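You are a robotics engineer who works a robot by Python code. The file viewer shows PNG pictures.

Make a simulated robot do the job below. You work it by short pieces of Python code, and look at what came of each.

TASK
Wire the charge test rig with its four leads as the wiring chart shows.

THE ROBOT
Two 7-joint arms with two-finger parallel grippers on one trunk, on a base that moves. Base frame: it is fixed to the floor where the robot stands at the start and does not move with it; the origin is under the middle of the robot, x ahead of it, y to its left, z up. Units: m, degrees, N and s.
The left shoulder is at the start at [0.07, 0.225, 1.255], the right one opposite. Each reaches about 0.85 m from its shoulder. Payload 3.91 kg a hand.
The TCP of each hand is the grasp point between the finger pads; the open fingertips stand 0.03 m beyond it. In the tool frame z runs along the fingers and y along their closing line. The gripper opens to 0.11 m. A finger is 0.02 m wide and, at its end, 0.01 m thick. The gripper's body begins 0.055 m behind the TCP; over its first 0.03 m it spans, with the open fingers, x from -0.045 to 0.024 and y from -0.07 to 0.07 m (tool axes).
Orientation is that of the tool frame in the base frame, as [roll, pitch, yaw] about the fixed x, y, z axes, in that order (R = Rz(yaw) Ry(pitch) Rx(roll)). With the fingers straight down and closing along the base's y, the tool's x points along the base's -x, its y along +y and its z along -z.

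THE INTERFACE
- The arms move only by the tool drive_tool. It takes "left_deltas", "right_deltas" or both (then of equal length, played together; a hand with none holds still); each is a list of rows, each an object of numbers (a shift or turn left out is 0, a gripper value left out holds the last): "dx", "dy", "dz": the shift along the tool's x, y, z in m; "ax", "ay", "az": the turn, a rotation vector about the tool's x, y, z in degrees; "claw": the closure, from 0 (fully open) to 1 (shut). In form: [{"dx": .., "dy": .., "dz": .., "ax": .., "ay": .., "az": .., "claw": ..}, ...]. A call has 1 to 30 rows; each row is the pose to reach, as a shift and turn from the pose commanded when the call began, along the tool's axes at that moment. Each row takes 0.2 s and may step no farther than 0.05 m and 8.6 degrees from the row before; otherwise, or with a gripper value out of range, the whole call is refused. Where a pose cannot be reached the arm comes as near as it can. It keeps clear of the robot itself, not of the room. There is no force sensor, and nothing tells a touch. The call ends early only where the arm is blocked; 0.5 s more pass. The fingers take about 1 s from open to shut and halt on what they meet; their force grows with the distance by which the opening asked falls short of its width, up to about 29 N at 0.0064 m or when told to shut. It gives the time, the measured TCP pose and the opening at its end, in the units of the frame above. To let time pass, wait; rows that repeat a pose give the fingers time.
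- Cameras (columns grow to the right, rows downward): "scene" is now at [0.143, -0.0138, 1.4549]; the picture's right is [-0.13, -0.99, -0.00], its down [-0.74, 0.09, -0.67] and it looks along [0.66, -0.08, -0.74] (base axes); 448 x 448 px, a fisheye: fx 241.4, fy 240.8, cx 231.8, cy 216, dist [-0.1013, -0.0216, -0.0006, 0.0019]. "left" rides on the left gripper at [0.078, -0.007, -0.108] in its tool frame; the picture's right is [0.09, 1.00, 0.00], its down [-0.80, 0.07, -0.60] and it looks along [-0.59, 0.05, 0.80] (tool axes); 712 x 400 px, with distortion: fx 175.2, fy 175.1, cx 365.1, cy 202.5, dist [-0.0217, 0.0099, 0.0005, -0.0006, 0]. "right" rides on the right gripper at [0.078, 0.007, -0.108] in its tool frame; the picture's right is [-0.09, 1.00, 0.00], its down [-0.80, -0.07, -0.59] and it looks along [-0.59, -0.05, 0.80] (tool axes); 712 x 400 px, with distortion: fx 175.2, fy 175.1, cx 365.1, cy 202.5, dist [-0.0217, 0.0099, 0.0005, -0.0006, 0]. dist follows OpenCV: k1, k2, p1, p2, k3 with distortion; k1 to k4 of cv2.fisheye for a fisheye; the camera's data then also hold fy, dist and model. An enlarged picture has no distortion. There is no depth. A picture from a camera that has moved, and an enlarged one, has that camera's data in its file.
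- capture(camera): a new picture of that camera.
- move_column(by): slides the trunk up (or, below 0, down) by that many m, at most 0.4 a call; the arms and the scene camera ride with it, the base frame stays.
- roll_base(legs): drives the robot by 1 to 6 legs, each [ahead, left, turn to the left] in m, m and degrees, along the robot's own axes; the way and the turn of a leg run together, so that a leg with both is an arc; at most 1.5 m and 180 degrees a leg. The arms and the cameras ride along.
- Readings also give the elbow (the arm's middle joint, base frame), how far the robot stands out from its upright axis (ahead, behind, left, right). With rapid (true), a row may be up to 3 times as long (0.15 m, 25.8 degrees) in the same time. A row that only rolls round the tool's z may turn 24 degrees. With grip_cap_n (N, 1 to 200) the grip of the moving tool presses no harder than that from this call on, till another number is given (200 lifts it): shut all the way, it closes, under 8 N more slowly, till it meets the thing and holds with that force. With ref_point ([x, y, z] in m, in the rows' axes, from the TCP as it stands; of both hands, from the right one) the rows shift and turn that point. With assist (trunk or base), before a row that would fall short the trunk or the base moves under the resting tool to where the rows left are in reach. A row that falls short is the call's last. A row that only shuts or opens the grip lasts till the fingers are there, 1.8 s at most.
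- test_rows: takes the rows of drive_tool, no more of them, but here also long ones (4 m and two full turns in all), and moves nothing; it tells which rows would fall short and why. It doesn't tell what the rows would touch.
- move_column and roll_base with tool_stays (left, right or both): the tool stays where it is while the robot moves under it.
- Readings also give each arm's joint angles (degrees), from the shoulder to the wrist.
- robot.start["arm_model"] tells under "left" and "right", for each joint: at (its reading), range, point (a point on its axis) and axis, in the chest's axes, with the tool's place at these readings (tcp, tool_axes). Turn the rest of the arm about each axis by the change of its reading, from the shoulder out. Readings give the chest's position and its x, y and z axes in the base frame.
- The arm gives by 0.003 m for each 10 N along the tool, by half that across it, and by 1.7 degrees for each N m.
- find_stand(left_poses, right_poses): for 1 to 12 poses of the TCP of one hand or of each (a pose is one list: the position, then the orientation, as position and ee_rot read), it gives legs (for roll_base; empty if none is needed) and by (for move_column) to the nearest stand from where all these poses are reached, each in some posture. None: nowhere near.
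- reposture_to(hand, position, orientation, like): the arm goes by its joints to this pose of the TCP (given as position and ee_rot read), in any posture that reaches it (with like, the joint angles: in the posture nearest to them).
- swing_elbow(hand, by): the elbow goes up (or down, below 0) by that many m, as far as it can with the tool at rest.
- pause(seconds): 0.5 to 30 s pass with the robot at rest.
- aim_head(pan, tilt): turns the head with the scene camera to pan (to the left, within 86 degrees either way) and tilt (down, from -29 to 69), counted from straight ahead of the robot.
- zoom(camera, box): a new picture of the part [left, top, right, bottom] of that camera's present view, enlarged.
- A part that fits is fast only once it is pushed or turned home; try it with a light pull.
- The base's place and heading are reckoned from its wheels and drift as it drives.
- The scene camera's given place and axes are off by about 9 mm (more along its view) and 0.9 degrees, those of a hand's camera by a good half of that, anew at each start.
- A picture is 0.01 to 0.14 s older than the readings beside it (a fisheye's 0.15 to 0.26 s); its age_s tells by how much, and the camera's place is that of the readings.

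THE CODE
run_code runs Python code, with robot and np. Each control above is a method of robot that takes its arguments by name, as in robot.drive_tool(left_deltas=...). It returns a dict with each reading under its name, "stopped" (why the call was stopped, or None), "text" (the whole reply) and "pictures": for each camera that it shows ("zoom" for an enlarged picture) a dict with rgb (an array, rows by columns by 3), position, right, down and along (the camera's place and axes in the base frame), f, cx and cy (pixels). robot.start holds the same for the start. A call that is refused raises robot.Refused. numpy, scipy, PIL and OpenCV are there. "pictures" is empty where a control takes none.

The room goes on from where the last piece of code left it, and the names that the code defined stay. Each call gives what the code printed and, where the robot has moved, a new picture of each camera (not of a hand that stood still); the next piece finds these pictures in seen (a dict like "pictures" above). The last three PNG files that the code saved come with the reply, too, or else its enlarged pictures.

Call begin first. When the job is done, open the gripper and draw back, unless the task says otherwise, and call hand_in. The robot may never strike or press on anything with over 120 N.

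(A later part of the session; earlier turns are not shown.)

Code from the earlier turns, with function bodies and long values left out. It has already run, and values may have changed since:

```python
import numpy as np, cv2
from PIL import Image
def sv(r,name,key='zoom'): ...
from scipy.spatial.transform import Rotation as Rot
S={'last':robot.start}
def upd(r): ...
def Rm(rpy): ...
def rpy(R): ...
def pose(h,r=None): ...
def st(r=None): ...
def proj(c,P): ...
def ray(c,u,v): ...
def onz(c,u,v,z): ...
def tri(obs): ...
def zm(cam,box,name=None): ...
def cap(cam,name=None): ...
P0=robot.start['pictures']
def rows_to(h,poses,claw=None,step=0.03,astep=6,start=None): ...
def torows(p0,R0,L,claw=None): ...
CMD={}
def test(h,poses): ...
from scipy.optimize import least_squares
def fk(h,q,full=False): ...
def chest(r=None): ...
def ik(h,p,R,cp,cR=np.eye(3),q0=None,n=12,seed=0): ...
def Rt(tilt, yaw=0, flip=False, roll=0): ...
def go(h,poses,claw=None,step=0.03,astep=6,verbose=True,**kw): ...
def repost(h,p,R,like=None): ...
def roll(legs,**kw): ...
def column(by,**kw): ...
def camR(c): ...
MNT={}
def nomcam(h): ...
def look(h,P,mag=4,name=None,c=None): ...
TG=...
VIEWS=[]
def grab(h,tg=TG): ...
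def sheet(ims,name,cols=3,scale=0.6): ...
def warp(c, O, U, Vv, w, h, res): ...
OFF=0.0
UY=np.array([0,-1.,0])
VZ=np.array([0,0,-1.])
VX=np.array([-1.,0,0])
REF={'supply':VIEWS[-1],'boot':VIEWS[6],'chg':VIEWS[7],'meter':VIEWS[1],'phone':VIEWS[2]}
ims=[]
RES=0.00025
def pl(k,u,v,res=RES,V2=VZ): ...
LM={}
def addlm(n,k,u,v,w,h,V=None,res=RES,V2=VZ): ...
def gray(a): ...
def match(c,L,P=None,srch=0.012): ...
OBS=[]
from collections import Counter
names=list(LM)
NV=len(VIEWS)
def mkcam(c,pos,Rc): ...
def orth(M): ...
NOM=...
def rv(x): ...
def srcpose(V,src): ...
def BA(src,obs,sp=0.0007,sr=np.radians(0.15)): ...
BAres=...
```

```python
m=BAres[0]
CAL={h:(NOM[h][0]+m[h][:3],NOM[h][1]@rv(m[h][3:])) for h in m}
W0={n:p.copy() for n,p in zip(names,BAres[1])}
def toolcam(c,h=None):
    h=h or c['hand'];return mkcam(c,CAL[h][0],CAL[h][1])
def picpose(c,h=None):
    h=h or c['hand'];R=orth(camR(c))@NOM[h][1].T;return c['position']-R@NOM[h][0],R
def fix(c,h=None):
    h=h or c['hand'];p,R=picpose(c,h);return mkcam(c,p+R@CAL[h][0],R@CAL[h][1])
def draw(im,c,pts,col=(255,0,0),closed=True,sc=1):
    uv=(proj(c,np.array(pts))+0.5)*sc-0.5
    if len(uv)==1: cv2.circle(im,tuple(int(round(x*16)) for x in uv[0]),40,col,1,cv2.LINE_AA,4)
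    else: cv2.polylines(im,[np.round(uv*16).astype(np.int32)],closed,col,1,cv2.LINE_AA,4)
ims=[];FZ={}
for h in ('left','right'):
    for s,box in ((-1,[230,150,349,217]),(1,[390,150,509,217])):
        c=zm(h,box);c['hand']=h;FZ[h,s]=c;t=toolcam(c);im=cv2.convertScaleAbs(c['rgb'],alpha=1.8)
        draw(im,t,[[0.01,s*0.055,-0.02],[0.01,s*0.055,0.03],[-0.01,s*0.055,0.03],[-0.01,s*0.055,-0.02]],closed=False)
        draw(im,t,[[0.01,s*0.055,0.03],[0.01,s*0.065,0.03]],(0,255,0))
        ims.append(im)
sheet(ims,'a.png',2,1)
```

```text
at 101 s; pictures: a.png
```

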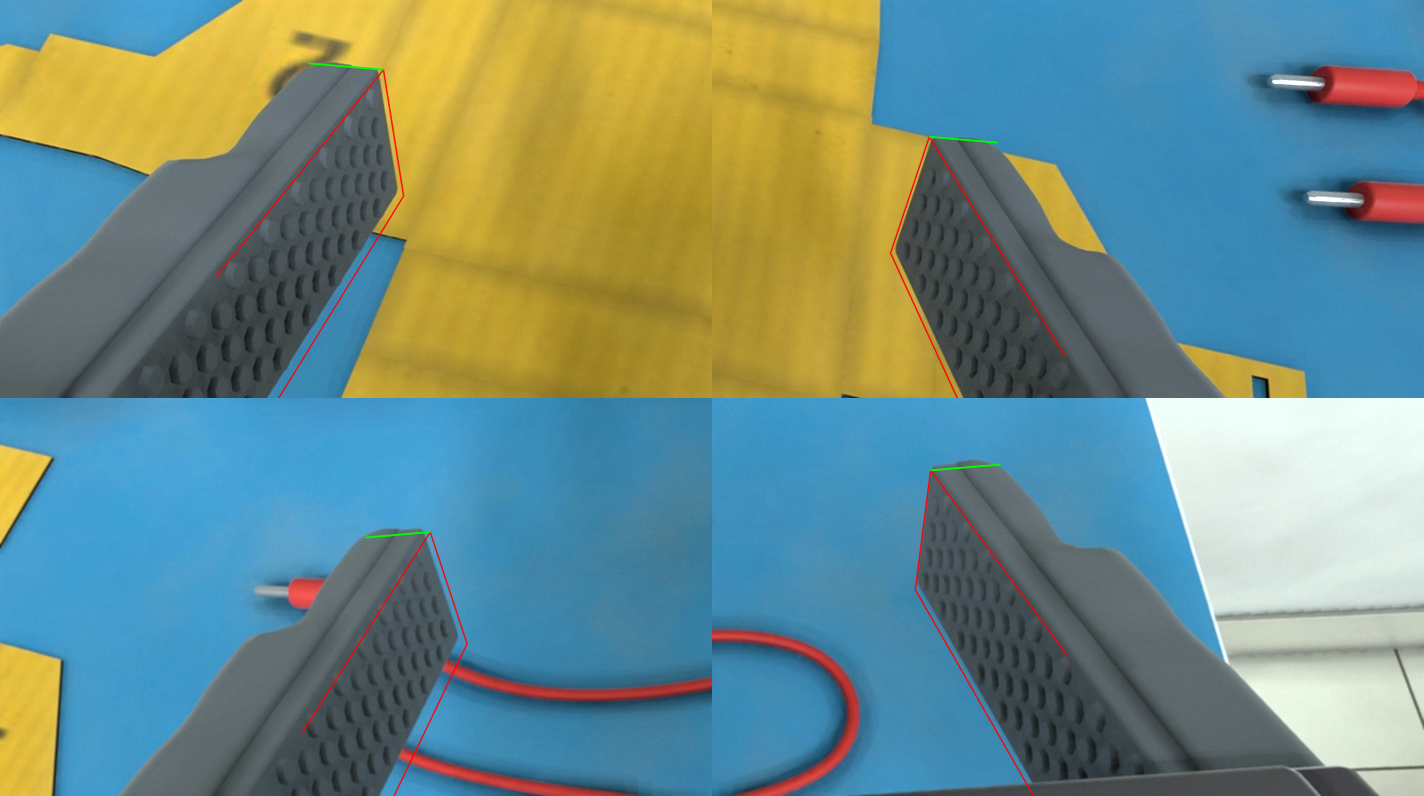

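```python
ZT=0.8227
c=fix(P0['right'],'right')
for uv in [(503,175),(530,100),(570,5),(490,178),(560,0)]: print('baseboard',onz(c,*uv,0.0).round(3))
c=fix(P0['left'],'left')
for n,uv in dict(corner=(672,104),back=(515,255),k1=(472,138),k1b=(457,133),k2=(460,154),k2b=(446,150),y1=(481,175),y1b=(495,167),y2=(487,187),y2b=(502,179),w1=(316,168),w2=(333,167)).items(): print(n,onz(c,*uv,ZT+0.005).round(3))
for h in ('left','right'): go(h,([0.60,-0.589+(0.18 if h=='left' else -0.2),1.06],Rt(55,0,True)))
print(S['last']['stands out'],S['last']['left_elbow'])
for bx,by in [(0.12,0.0),(0.2,0.0),(0.2,-0.1),(0.12,-0.1)]:
    o=ik('right',[0.63,0.24,0.85],Rt(50,75,True),np.array([bx,by,1.254]),q0=np.array([80,55,-115,100,10,-20,-90.]),n=1);print(bx,by,o[0])
```

```text
baseboard [0.976 0.633 0.   ]
baseboard [0.492 0.608 0.   ]
baseboard [0.132 0.602 0.   ]
baseboard [0.993 0.544 0.   ]
baseboard [0.111 0.55  0.   ]
corner [0.544 0.586 0.828]
back [1.001 0.583 0.828]
k1 [0.632 0.251 0.828]
k1b [0.625 0.216 0.828]
k2 [0.668 0.24  0.828]
k2b [0.662 0.206 0.828]
y1 [0.713 0.313 0.828]
y1b [0.69  0.335 0.828]
y2 [0.745 0.344 0.828]
y2b [0.719 0.37  0.828]
w1 [ 0.731 -0.081  0.828]
w2 [ 0.725 -0.042  0.828]
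left at [ 0.5999 -0.4085  1.0606] [-179.9, -55.1, -0.2] err mm [-0.1  0.5  0.6] deg [ 0.1 -0.1 -0.1] open 0.11 q [79.1, 63.2, -82.6, 138.3, -69.3, -57.3, -27.9] t 102.1
right at [ 0.5973 -0.7922  1.0621] [-180.0, -55.1, 0.0] err mm [-2.7 -3.2  2.1] deg [ 0.  -0.1  0. ] open 0.11 q [97.2, 68.3, -103.3, 139.5, -55.5, -53.4, -35.0] t 103.4
[0.508, 0.265, 0.548, 0.561] [0.3442, -0.1077, 1.2309]
0.12 0.0 (np.float64(0.0), np.float64(21.2), array([  61.,   -2.,  -94.,   58.,  -24.,   -2., -118.]))
0.2 0.0 (np.float64(0.0), np.float64(27.8), array([  56.,    5.,  -94.,   77.,  -22.,  -15., -118.]))
0.2 -0.1 (np.float64(0.0), np.float64(7.1), array([  55.,  -16.,  -93.,   53.,  -23.,  -12., -120.]))
0.12 -0.1 (np.float64(1.11), np.float64(0.0), array([  60.,  -23.,  -94.,   32.,  -23.,    2., -120.]))
at 103 s; pictures: scene, right, left
```

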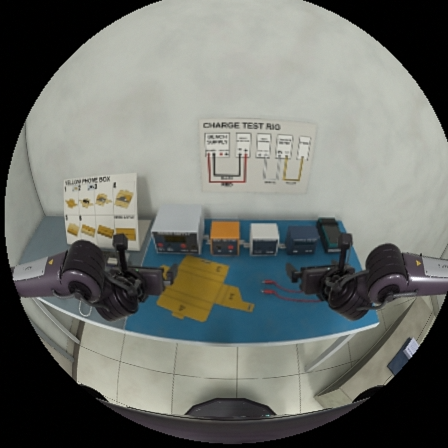

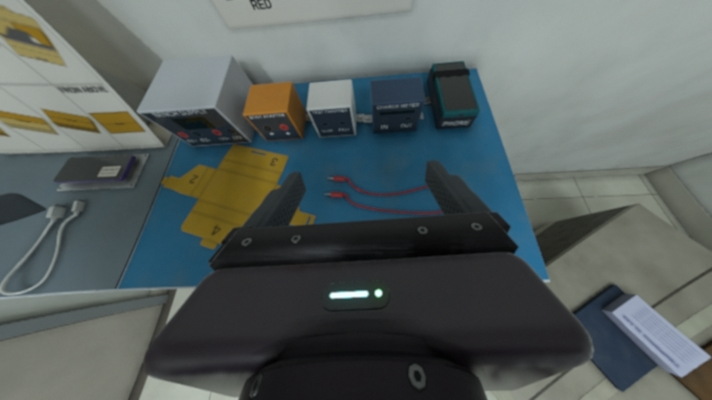

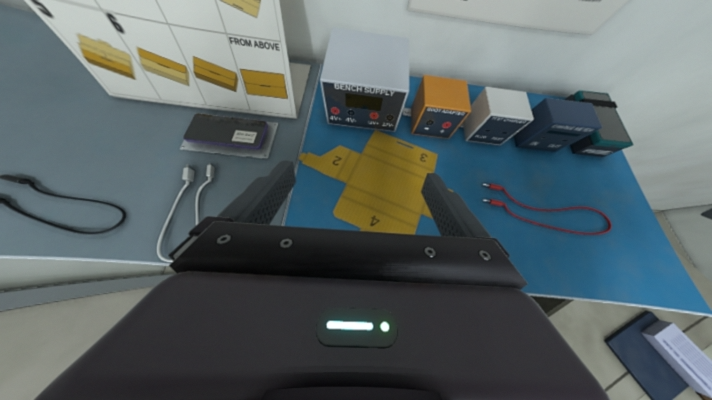

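```python
cp,cR=chest()
go('left',([0.66,-0.589+0.25,1.20],Rt(75,0,True)))
r=upd(robot.swing_elbow(hand='left',by=-0.25));CMD.pop('left',None);print(r['text'])
```

```text
left at [ 0.6588 -0.3375  1.1997] [-179.3, -74.8, -0.5] err mm [-1.2  1.5 -0.3] deg [0.2 0.2 0.2] open 0.11 q [83.1, 83.4, -75.2, 137.2, -36.3, -49.1, -63.1] t 105.1
time_s: 108.3
left_position: [0.6607, -0.3376, 1.1984]
left_ee_rot: [-179.2, -74.8, -0.7]
left_opening: 0.11
left_joint angles: [13.1, 29.8, 10.9, 136.2, -55.0, -61.9, -106.8]
left_elbow: [0.2743, -0.2137, 1.01]
right_position: [0.5989, -0.7921, 1.0601]
right_ee_rot: [-180.0, -54.9, 0.1]
right_opening: 0.11
right_joint angles: [96.9, 68.4, -103.5, 139.3, -54.8, -53.6, -35.6]
right_elbow: [0.3156, -1.0888, 1.2711]
trunk travel left (down, up): [-0.754, 0.186]
robot x, y, heading: [0.1235, -0.5903, -0.2]
stands out: [0.567, 0.265, 0.449, 0.562]
chest position: [0.1268, -0.5889, 1.2592]
chest axes: [[0.9999, -0.0097, -0.0031], [0.0097, 1.0, 0.0001], [0.0031, -0.0002, 1.0]]
head pan, tilt: [0.1, 38.1]
at 108 s; pictures: scene, left
```

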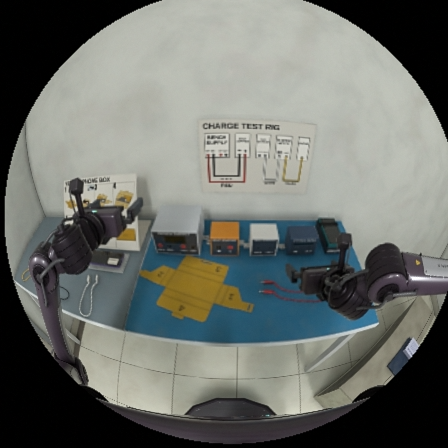

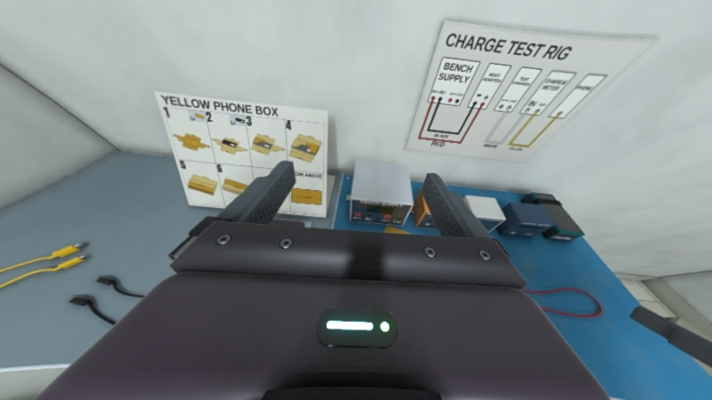

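```python
r=roll([[0.07,0.56,0]])
upd(robot.aim_head(pan=15,tilt=52))
test('right',[([0.66,-0.1,1.02],Rt(50,30,True)),([0.63,0.12,0.98],Rt(50,75,True)),([0.62,0.19,0.92],Rt(50,75,True))])
```

```text
left [0.7311, 0.2273, 1.1999] [-179.1, -74.8, -0.3] 0.11 [13.2, 29.8, 10.9, 136.2, -55.3, -61.9, -106.5]
right [0.6734, -0.2268, 1.0601] [-179.9, -54.9, 0.5] 0.11 [96.9, 68.4, -103.6, 139.3, -54.8, -53.6, -35.6]
base [0.1965, -0.0258, -0.1] chest [0.1994, -0.0282, 1.2595] t 111.8 stopped None
every row is in reach
at 113 s; pictures: scene, right, left
```

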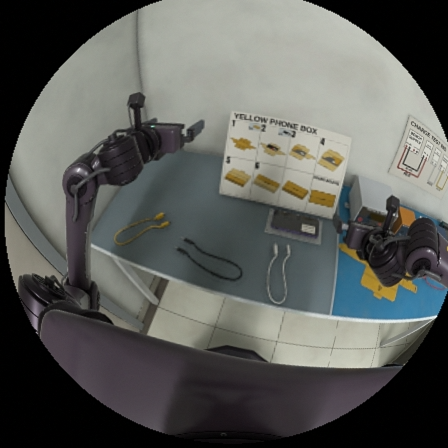

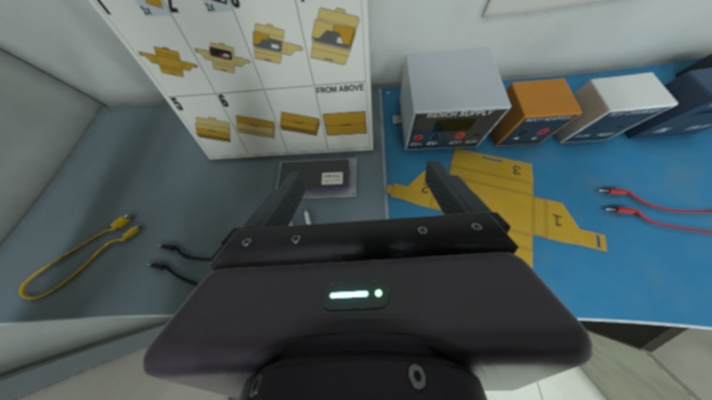

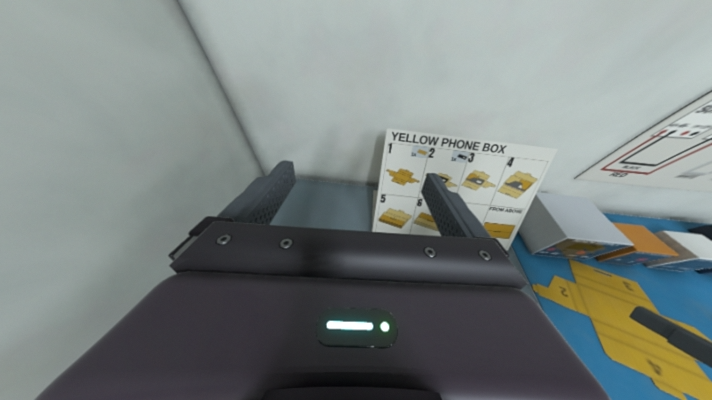

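```python
go('right',[([0.66,-0.1,1.02],Rt(50,30,True)),([0.63,0.12,0.98],Rt(50,75,True)),([0.635,0.19,0.91],Rt(50,75,True))])
def ortho(c,P,size=0.1,n=700,yaw=0,gain=1.3,grid=0.01,name=None):
    U=Rm([0,0,yaw])@UY;V2=Rm([0,0,yaw])@VX;res=size/n
    im=cv2.convertScaleAbs(warp(c,P,U,V2,n,n,res),alpha=gain)
    f=lambda u,v: np.array(P)+U*(u-(n-1)/2)*res+V2*(v-(n-1)/2)*res
    for k in range(0,n,50):
        cv2.line(im,(k,0),(k,6),(255,255,0));cv2.line(im,(0,k),(6,k),(255,255,0))
        if k%100==0: cv2.putText(im,str(k),(k+2,18),0,0.4,(255,255,0));cv2.putText(im,str(k),(8,k+4),0,0.4,(255,255,0))
    if name: Image.fromarray(im).save(name)
    return im,f
Pk=[0.645,0.225,ZT+0.006]
z1=fix(look('right',Pk,3.5));im,f=ortho(z1,Pk,0.1,name='a.png',yaw=75,gain=1.8)
```

```text
right at [0.6339 0.1912 0.9075] [180.0, -49.9, 75.0] err mm [-1.1  1.2 -2.5] deg [-0.1  0.  -0. ] open 0.11 q [77.1, 7.5, -110.0, 89.0, -16.6, -12.9, -95.9] t 116.9
at 117 s; pictures: scene, right, a.png
```

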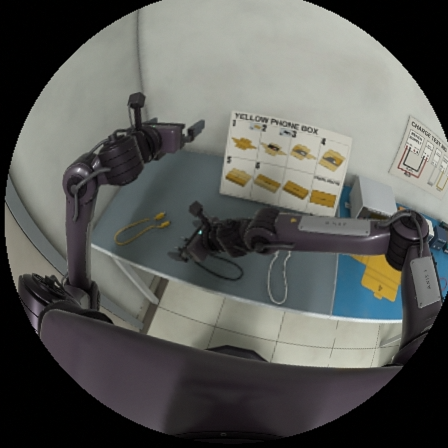

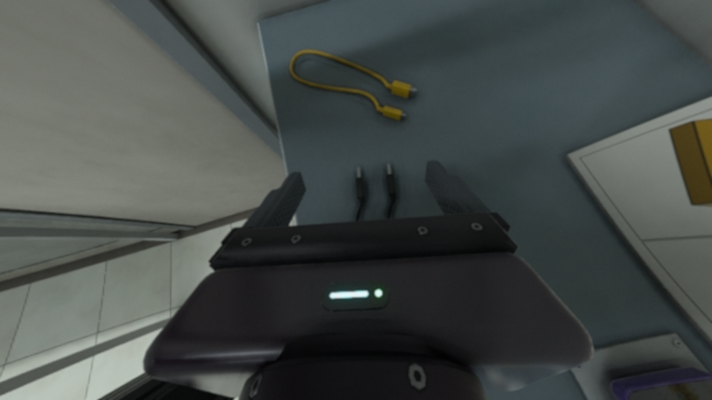

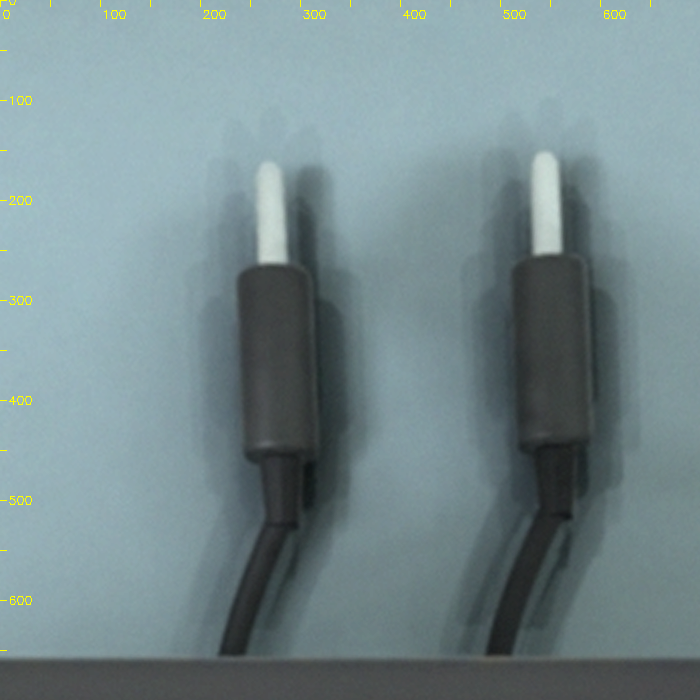

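```python
def claw(h,opening,n=1,**kw):
    r=upd(robot.drive_tool(**{h+'_deltas':[{'claw':float(np.clip(1-opening/0.11,0,1))}]*n},**kw));print(h,'opening',r[h+'_opening'],r['stopped']);return r
f1=f
tipA=f(269,160);tipB=f(544,150)
claw('right',0.032)
go('right',([0.70,0.17,0.885],Rt(50,75,True)))
z2=fix(look('right',Pk,3));im,f2=ortho(z2,Pk,0.1,name='a.png',yaw=75,gain=1.8)
```

```text
right opening 0.032 None
right at [0.6997 0.1707 0.8848] [-179.8, -49.7, 74.9] err mm [-0.3  0.7 -0.2] deg [-0.3  0.2  0.1] open 0.032 q [75.9, 6.9, -110.8, 76.2, -15.2, -1.7, -99.7] t 119.5
at 119 s; pictures: scene, right, a.png
```

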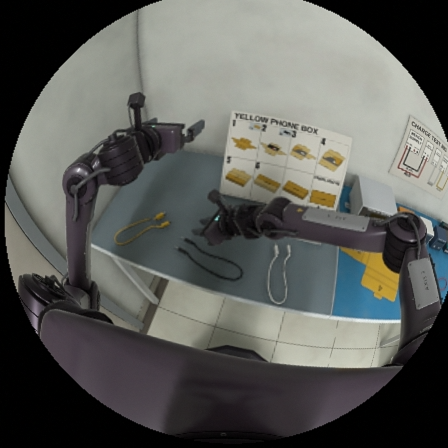

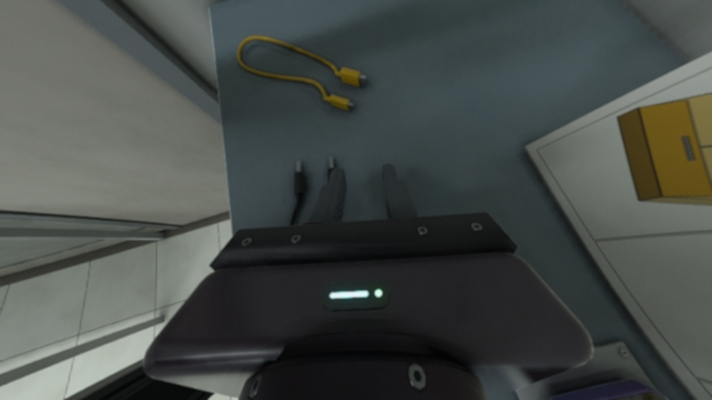

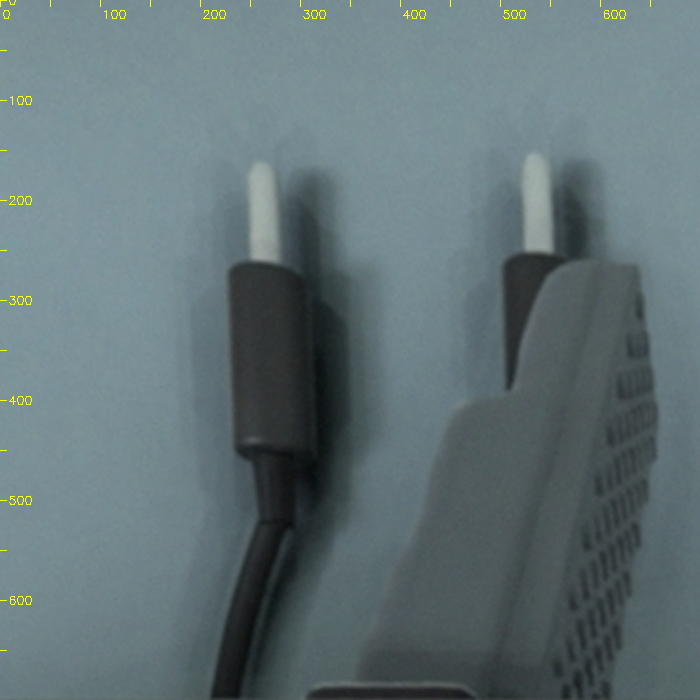

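```python
def pix(c,P): return (c,*proj(c,P)[0])
go('right',([0.55,0.20,0.88],Rt(50,75,True)))
z3=fix(look('right',Pk,3));im,f3=ortho(z3,Pk,0.1,name='a.png',yaw=75,gain=1.8)
def shift(ca,cb,P,size=0.016,yaw=0,srch=0.006,res=0.00014):
    U=Rm([0,0,yaw])@UY;V2=Rm([0,0,yaw])@VX;n=int(size/res)|1;m=int(srch/res)
    T=warp(ca,P,U,V2,n,n,res);im=warp(cb,P,U,V2,n+2*m,n+2*m,res)
    s=cv2.matchTemplate(gray(im),gray(T),cv2.TM_CCOEFF_NORMED);_,mx,_,(i,j)=cv2.minMaxLoc(s)
    return np.array(P)+U*(i-m)*res+V2*(j-m)*res,mx
for Q in (f1(270,190),f1(545,180)):
    q2,s2=shift(z1,z2,Q,0.012,75);q3,s3=shift(z1,z3,Q,0.012,75);print(s2,s3,tri([pix(z1,Q),pix(z2,q2),pix(z3,q3)]))
```

```text
right at [0.5498 0.2011 0.8811] [-179.9, -49.8, 74.8] err mm [-0.2  1.1  1.1] deg [-0.2  0.1 -0.1] open 0.032 q [71.8, 5.6, -113.8, 96.8, -12.1, -25.1, -97.1] t 121.1
0.9854801893234253 0.9271189570426941 (array([0.63925919, 0.24984499, 0.82895438]), [0.0007, 0.0004, 0.0003])
0.9282046556472778 0.9675331711769104 (array([0.67735408, 0.2410914 , 0.82900564]), [0.0008, 0.0005, 0.0004])
at 121 s; pictures: scene, right, a.png
```

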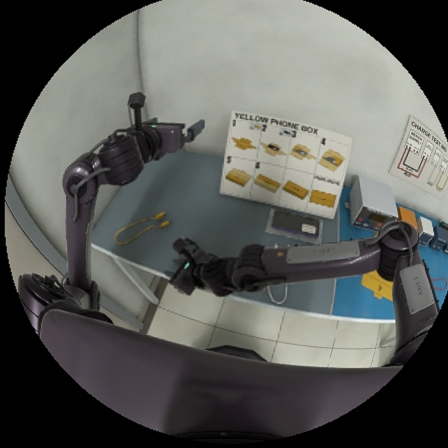

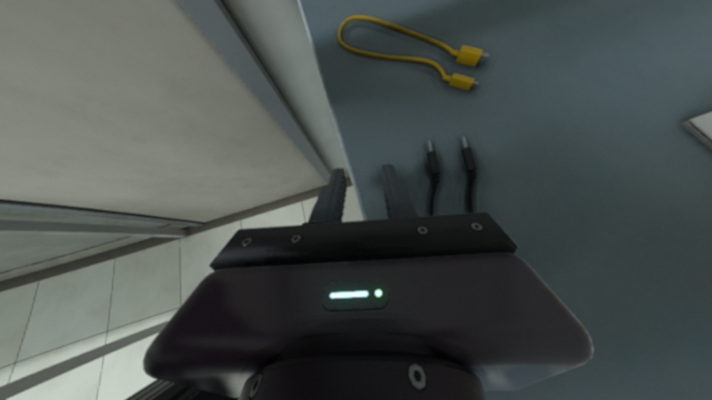

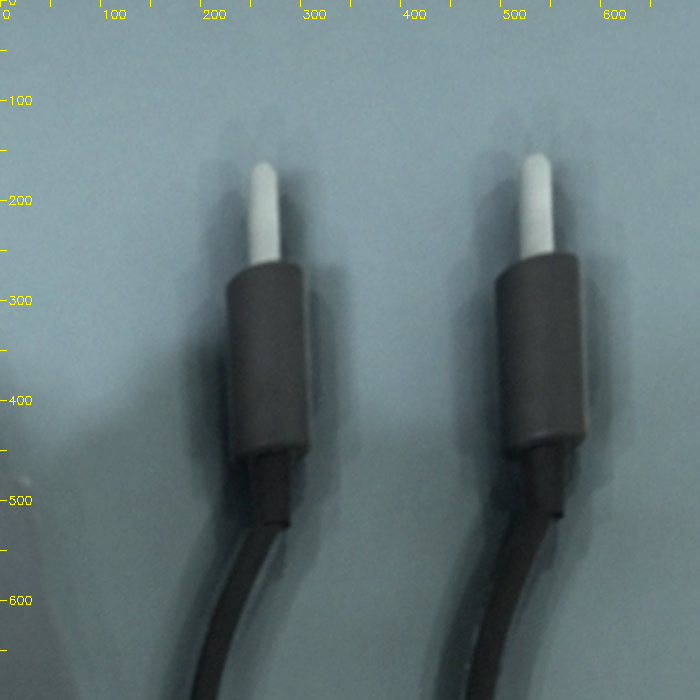

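```python
LC=np.array([-0.01,0,0.03])
def gpose(front,yaw,zlow,tilt=50,back=0.0165):
    R=Rt(tilt,yaw,True);a=np.array([np.cos(np.radians(yaw)),np.sin(np.radians(yaw)),0])
    L=np.array(front,float)-a*back;L[2]=zlow
    return L-R@LC,R
def est(h):
    # pose estimate: mean of the reading and the picture's pose
    c=cap(h);p1,R1=picpose(c,h);p2,R2=pose(h)
    return (p1+p2)/2,orth(R1+R2)
def nudge(h,d,R=None,verbose=False,**kw):
    p,R0=CMD.get(h) or pose(h)
    return go(h,(p+np.array(d),R0 if R is None else R),verbose=verbose,**kw)
def overlay_fingers(h,c,size=0.07,z=ZT+0.005,yaw=0,name='a.png',gain=1.6):
    p,R=picpose(c,h) if 'raw' not in c else c['raw'];L=p+R@LC
    P=L+Rm([0,0,yaw])@[0.008,0,0];P[2]=z
    im,f=ortho(fix(c,h),P,size,yaw=yaw,gain=gain);n=700
    U=Rm([0,0,yaw])@UY;V2=Rm([0,0,yaw])@VX
    uv=lambda Q:(int(round((Q-P)@U/size*n+349.5)),int(round((Q-P)@V2/size*n+349.5)))
    u,v=uv(L);cv2.line(im,(u,0),(u,n),(255,0,0));cv2.line(im,(0,v),(n,v),(255,0,0));v2=v-int(0.0165/size*n);cv2.line(im,(u-120,v2),(u+120,v2),(0,255,0))
    Image.fromarray(im).save(name);print('low corner',L.round(4));return f,L
front=(f1(547,260)+f3(539,260))/2
pg,Rg=gpose(front,76.7,ZT+0.0015)
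go('right',[(pg+[0,0,0.04],Rg),(pg+[0,0,0.012],Rg)])
c=look('right',front,5);f,L=overlay_fingers('right',c,z=0.829,yaw=76.7)
```

```text
right at [0.6681 0.2    0.8635] [180.0, -49.8, 76.8] err mm [0.7 2.  0.4] deg [-0.2  0.   0.1] open 0.032 q [72.7, 2.4, -111.9, 74.5, -13.7, -4.3, -101.0] t 122.6
low corner [0.6708 0.2145 0.8369]
at 123 s; pictures: scene, right, a.png
```

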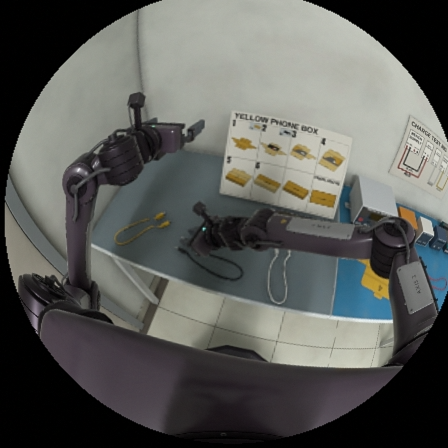

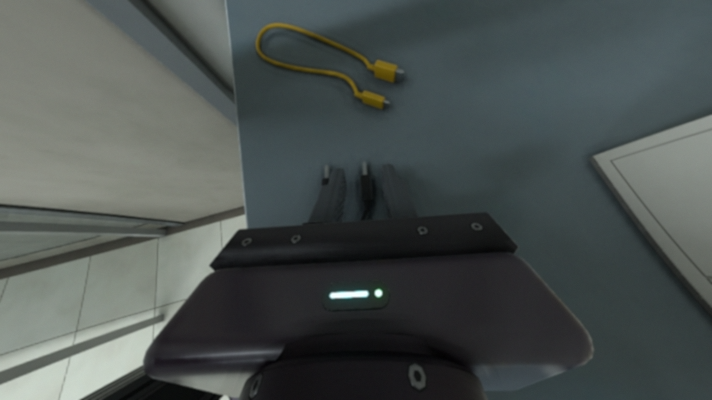

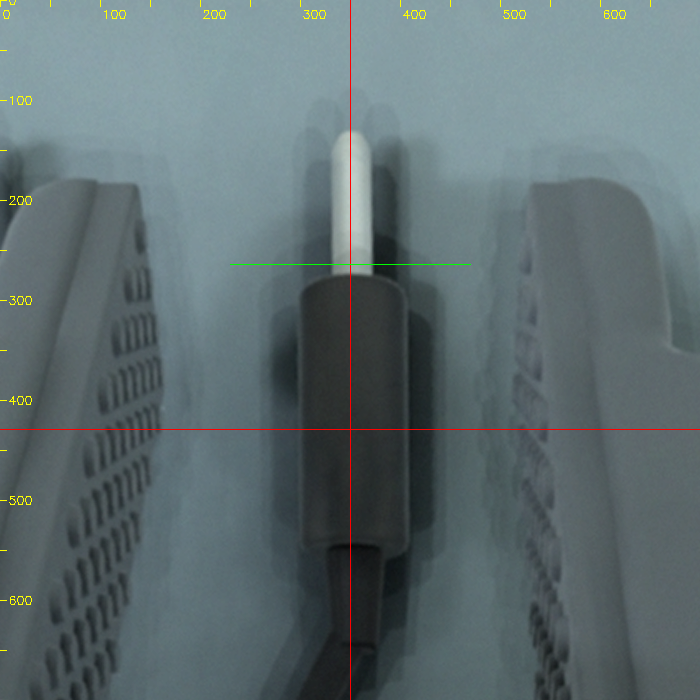

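```python
def ax(yaw): return np.array([np.cos(np.radians(yaw)),np.sin(np.radians(yaw)),0])
nudge('right',-0.0028*ax(76.7)+[0,0,-0.0125],verbose=True,step=0.005)
p,R=est('right');print('low',(p+R@LC).round(4))
claw('right',0.0)
c=look('right',front,5);f,L=overlay_fingers('right',c,z=0.829,yaw=76.7)
```

```text
right at [0.6682 0.1976 0.8529] [180.0, -49.8, 76.8] err mm [1.4 2.3 2.3] deg [-0.2  0.   0.1] open 0.032 q [71.5, 2.1, -112.6, 73.1, -12.7, -3.8, -101.8] t 124.2
low [0.6713 0.2132 0.8249]
right opening 0.0091 None
low corner [0.6709 0.2125 0.824 ]
at 125 s; pictures: scene, right, a.png
```

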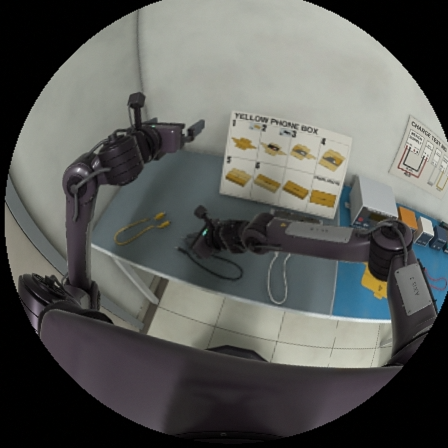

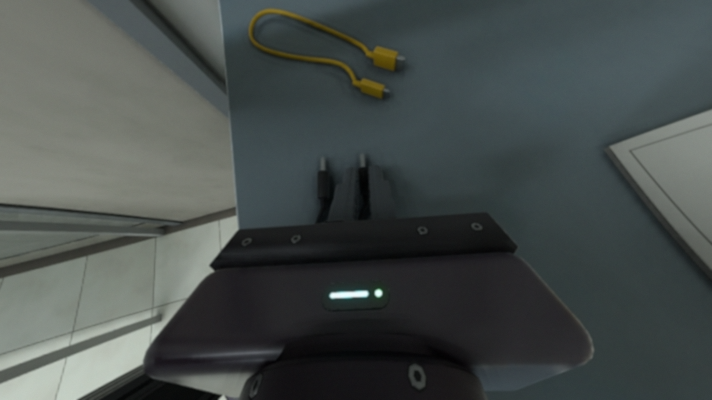

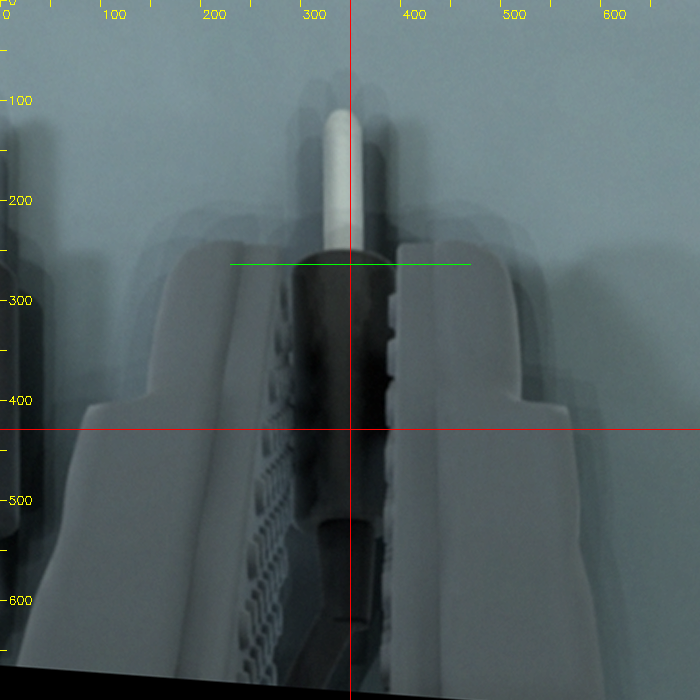

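```python
CK0=c
go('left',([0.72,0.31,1.22],Rt(75,0,True)))
p,R=CMD['right']
go('right',[(p+[0,0,0.03],R),([0.66,0.12,0.98],Rt(50,70,True)),([0.66,0.06,1.16],Rt(60,40,True))],step=0.02)
column(0.16)
upd(robot.pause(seconds=2))
print(S['last']['stands out'])
```

```text
left at [0.7202 0.3085 1.2196] [-179.7, -74.7, -0.1] err mm [ 0.2 -1.5 -0.4] deg [0.1 0.3 0.2] open 0.11 q [12.9, 36.1, 27.9, 133.5, -71.9, -46.5, -95.7] t 126.9
right at [0.66   0.0636 1.16  ] [-179.7, -59.9, 39.8] err mm [0.  3.6 0. ] deg [0.1 0.2 0.1] open 0.0091 q [100.4, 28.4, -88.7, 124.6, -52.4, -37.9, -43.4] t 131.3
left [0.7212, 0.3086, 1.3779] [-179.7, -74.7, -0.1] 0.11 [12.5, 36.2, 28.1, 133.4, -71.6, -46.3, -96.0]
right [0.6618, 0.0619, 1.32] [-179.7, -59.9, 39.7] 0.0091 [101.4, 28.4, -89.5, 124.6, -52.0, -37.4, -42.9]
base [0.1965, -0.0255, -0.1] chest [0.2008, -0.0256, 1.421] t 133.8 stopped None
[0.555, 0.265, 0.486, 0.407]
at 136 s; pictures: scene, right, left
```

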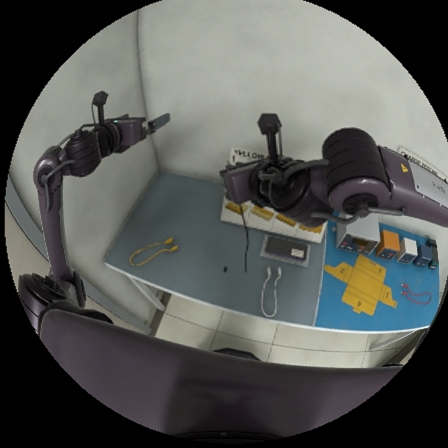

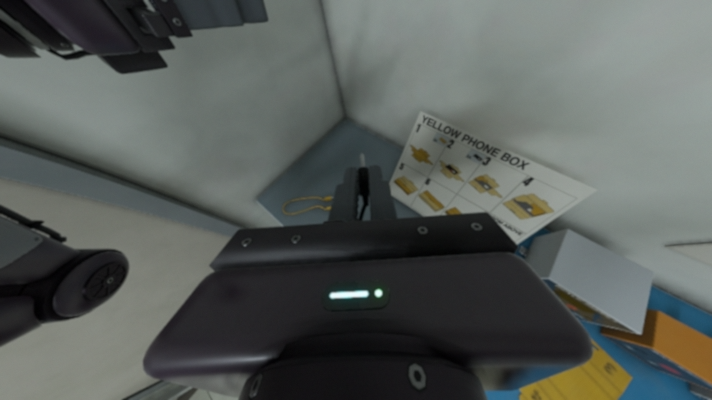

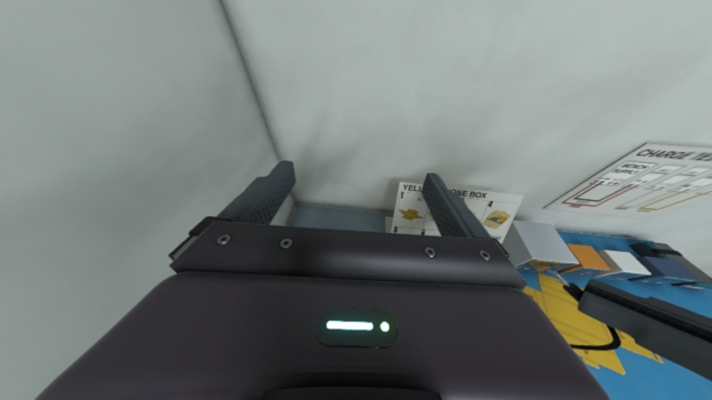

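```python
zm('scene',[200,215,290,305],'a.png');zm('scene',[215,250,260,295],'b.png');zm('scene',[210,150,290,230],'c.png')
```

```text
at 139 s; pictures: a.png, b.png, c.png
```

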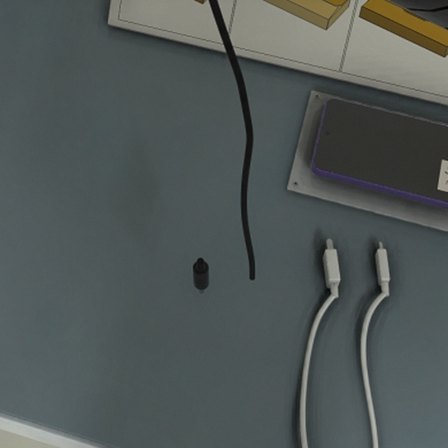

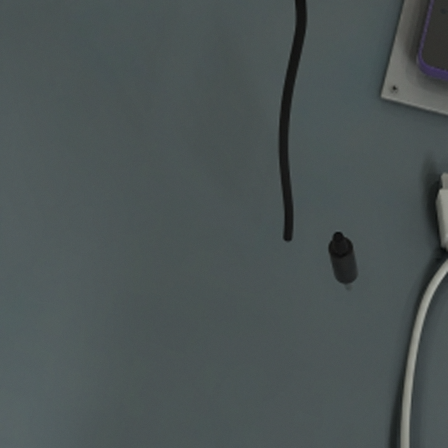

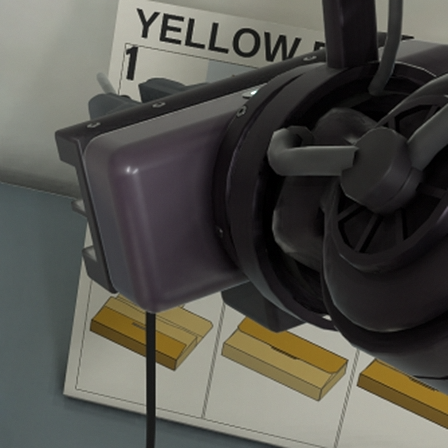

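```python
upd(robot.pause(seconds=15))
zm('scene',[200,215,290,305],'a.png');zm('scene',[200,215,290,305],'b.png')
```

```text
at 157 s; pictures: scene, a.png, b.png
```

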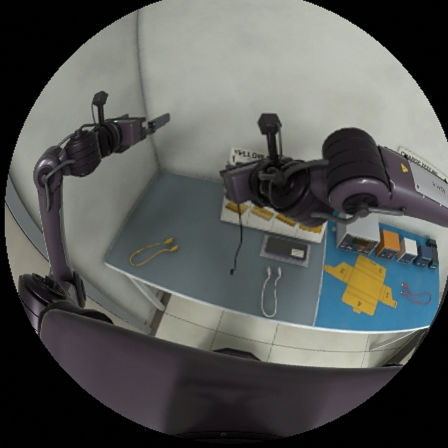

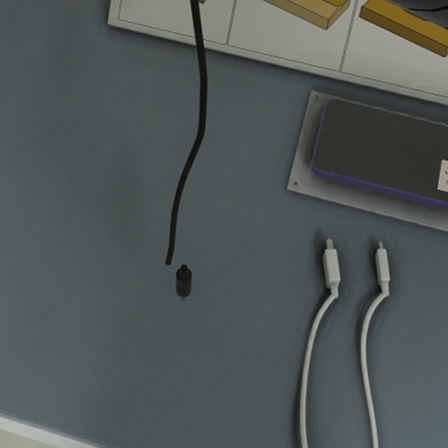

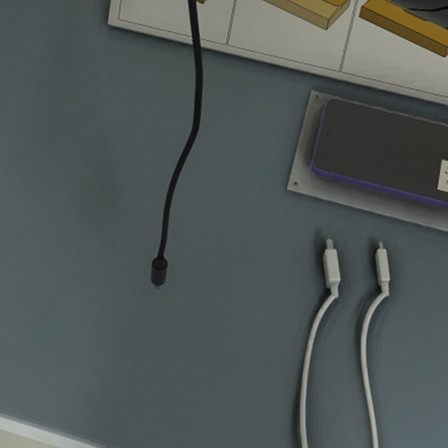

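```python
c=fix(P0['left'],'left')
def plen(c,pts,z=ZT+0.002):
    P=np.array([onz(c,*p,z) for p in pts]);return np.linalg.norm(np.diff(P,axis=0),axis=1).sum()
print('black',plen(c,[(456,131),(440,119),(420,107),(400,99),(384,98),(374,107),(376,120),(388,129),(410,135),(430,139),(443,148)]))
print('white',plen(c,[(312,152),(315,135),(308,110),(301,85),(300,68),(308,62),(319,68),(329,88),(335,115),(334,135),(329,149)]))
print('yellow',plen(c,[(497,167),(510,164),(530,149),(560,130),(578,123),(587,126),(583,138),(560,153),(530,168),(505,178)]))
go('right',([0.66,-0.10,1.33],Rt(55,0,True)),step=0.01,astep=2)
r=roll([[-0.06,-0.44,0]])
upd(robot.aim_head(pan=0,tilt=50))
```

```text
black 0.3760131725454009
white 0.3381714974112864
yellow 0.36331032952960046
right at [ 0.6603 -0.0999  1.3308] [179.7, -55.3, 0.1] err mm [0.3 0.1 0.8] deg [-0.2 -0.3 -0.1] open 0.0091 q [137.9, 22.4, -111.3, 134.7, -77.6, -21.8, 21.3] t 163.0
left [0.6573, -0.137, 1.3778] [179.7, -74.9, 0.5] 0.11 [13.2, 36.6, 27.9, 133.3, -72.2, -46.2, -95.1]
right [0.5994, -0.5456, 1.3315] [179.4, -55.3, 0.3] 0.0091 [137.9, 22.3, -111.3, 134.7, -77.6, -21.7, 21.3]
base [0.1368, -0.4759, -0.0] chest [0.1392, -0.47, 1.4178] t 166.1 stopped None
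at 167 s; pictures: scene, right, left
```

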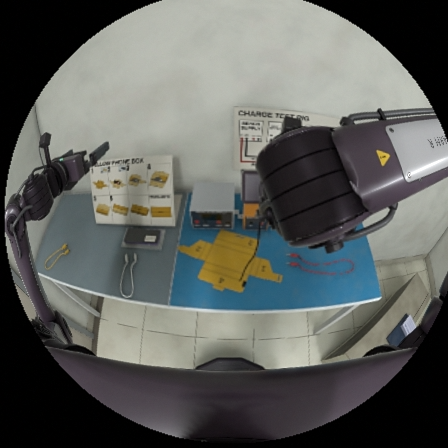

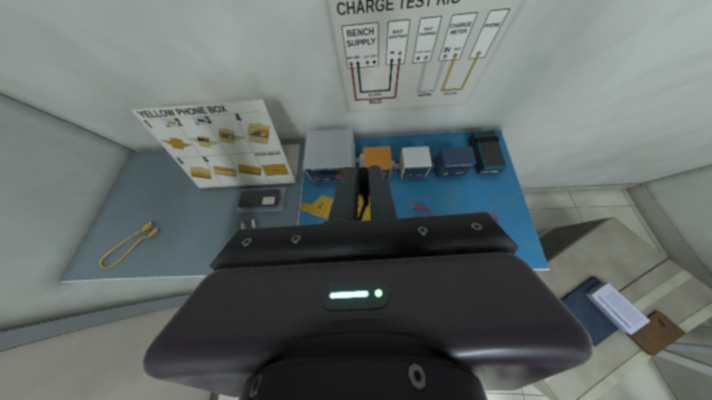

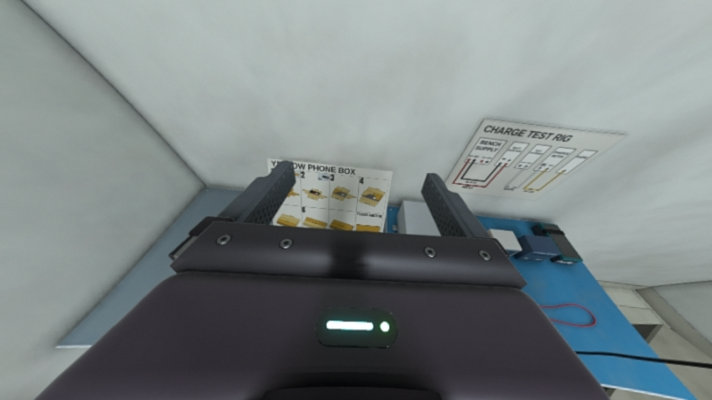

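```python
go('right',([0.78,-0.40,1.33],Rt(55,15,True)),step=0.008,astep=2)
upd(robot.pause(seconds=4))
go('right',([0.78,-0.40,1.262],Rt(55,15,True)),step=0.005)
upd(robot.pause(seconds=2))
look('scene',[0.76,-0.40,0.88],4,'a.png')
```

```text
right at [ 0.7797 -0.4006  1.3299] [-179.4, -54.8, 14.4] err mm [-0.3 -0.6 -0.1] deg [ 0.3  0.3 -0.1] open 0.0091 q [123.4, 5.6, -117.3, 87.1, -46.9, -16.9, -20.9] t 176.5
right at [ 0.7808 -0.4009  1.2616] [-179.6, -54.9, 14.5] err mm [ 0.8 -0.9 -0.4] deg [ 0.2  0.2 -0.2] open 0.0091 q [117.1, 3.7, -122.1, 87.4, -41.6, -23.6, -20.4] t 183.9
at 186 s; pictures: scene, right, a.png
```

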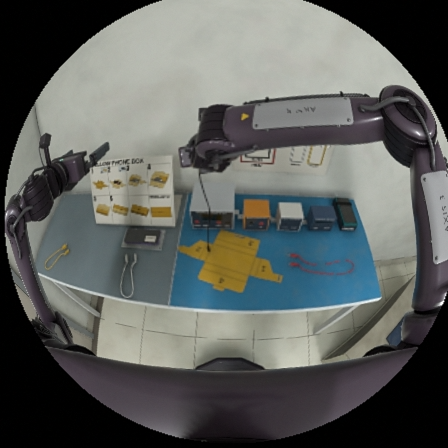

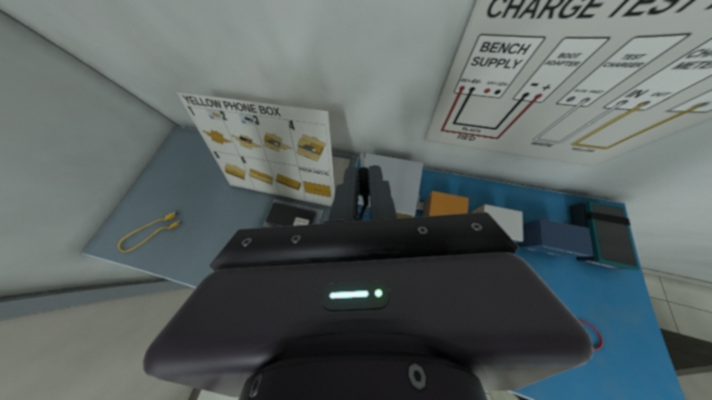

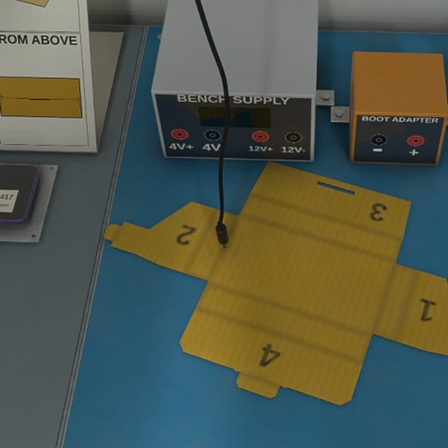

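```python
go('right',[([0.755,-0.40,1.25],Rt(55,15,True)),([0.69,-0.40,1.215],Rt(55,15,True)),([0.65,-0.41,1.18],Rt(55,15,True))],step=0.006)
upd(robot.pause(seconds=1))
look('scene',[0.74,-0.42,0.85],4,'a.png')
```

```text
right at [ 0.6511 -0.4117  1.1784] [-179.6, -54.9, 14.4] err mm [ 1.1 -1.7 -1.6] deg [ 0.2  0.2 -0.3] open 0.0091 q [112.8, 2.3, -122.0, 109.3, -53.0, -43.1, -0.6] t 192.5
at 193 s; pictures: scene, right, a.png
```

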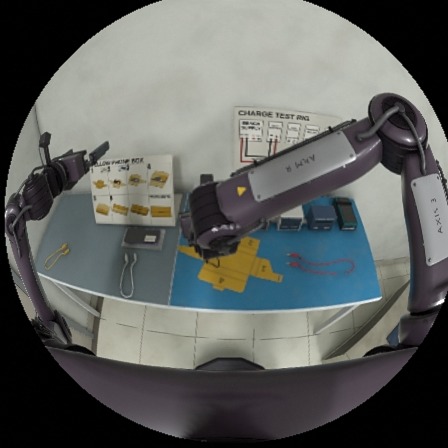

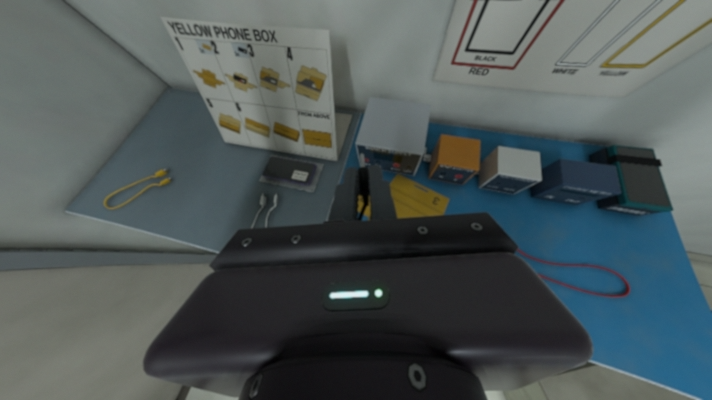

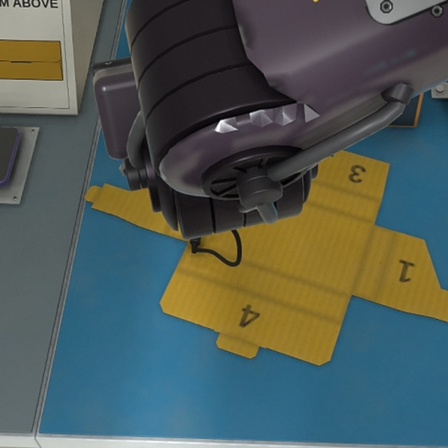

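```python
go('right',[([0.63,-0.47,1.13],Rt(55,10,True))],step=0.01)
column(-0.16)
go('right',[([0.68,-0.54,0.94],Rt(50,0,True)),([0.77,-0.56,0.91],Rt(50,-1,True))],step=0.012)
upd(robot.aim_head(pan=0,tilt=45))
look('scene',[0.74,-0.45,0.85],3,'a.png')
```

```text
right at [ 0.6306 -0.4707  1.1293] [-179.9, -54.9, 10.1] err mm [ 0.6 -0.7 -0.7] deg [0.  0.1 0.2] open 0.0091 q [107.6, 5.2, -128.6, 114.3, -54.7, -52.8, 6.1] t 195.8
left [0.6568, -0.14, 1.2212] [-179.7, -75.0, -0.2] 0.11 [12.7, 36.3, 28.1, 133.4, -71.7, -46.3, -95.8]
right [0.6306, -0.471, 0.9711] [-179.8, -55.0, 10.2] 0.0091 [107.9, 4.7, -129.2, 114.2, -54.2, -52.6, 6.5]
base [0.1368, -0.4763, -0.0] chest [0.138, -0.4722, 1.2604] t 198.3 stopped None
right at [ 0.7699 -0.5595  0.9097] [179.8, -50.0, -0.8] err mm [-0.1  0.5 -0.3] deg [-0.1  0.   0. ] open 0.0091 q [94.2, 19.6, -127.3, 88.7, -33.9, -42.1, -26.8] t 202.2
at 203 s; pictures: scene, right, left, a.png
```

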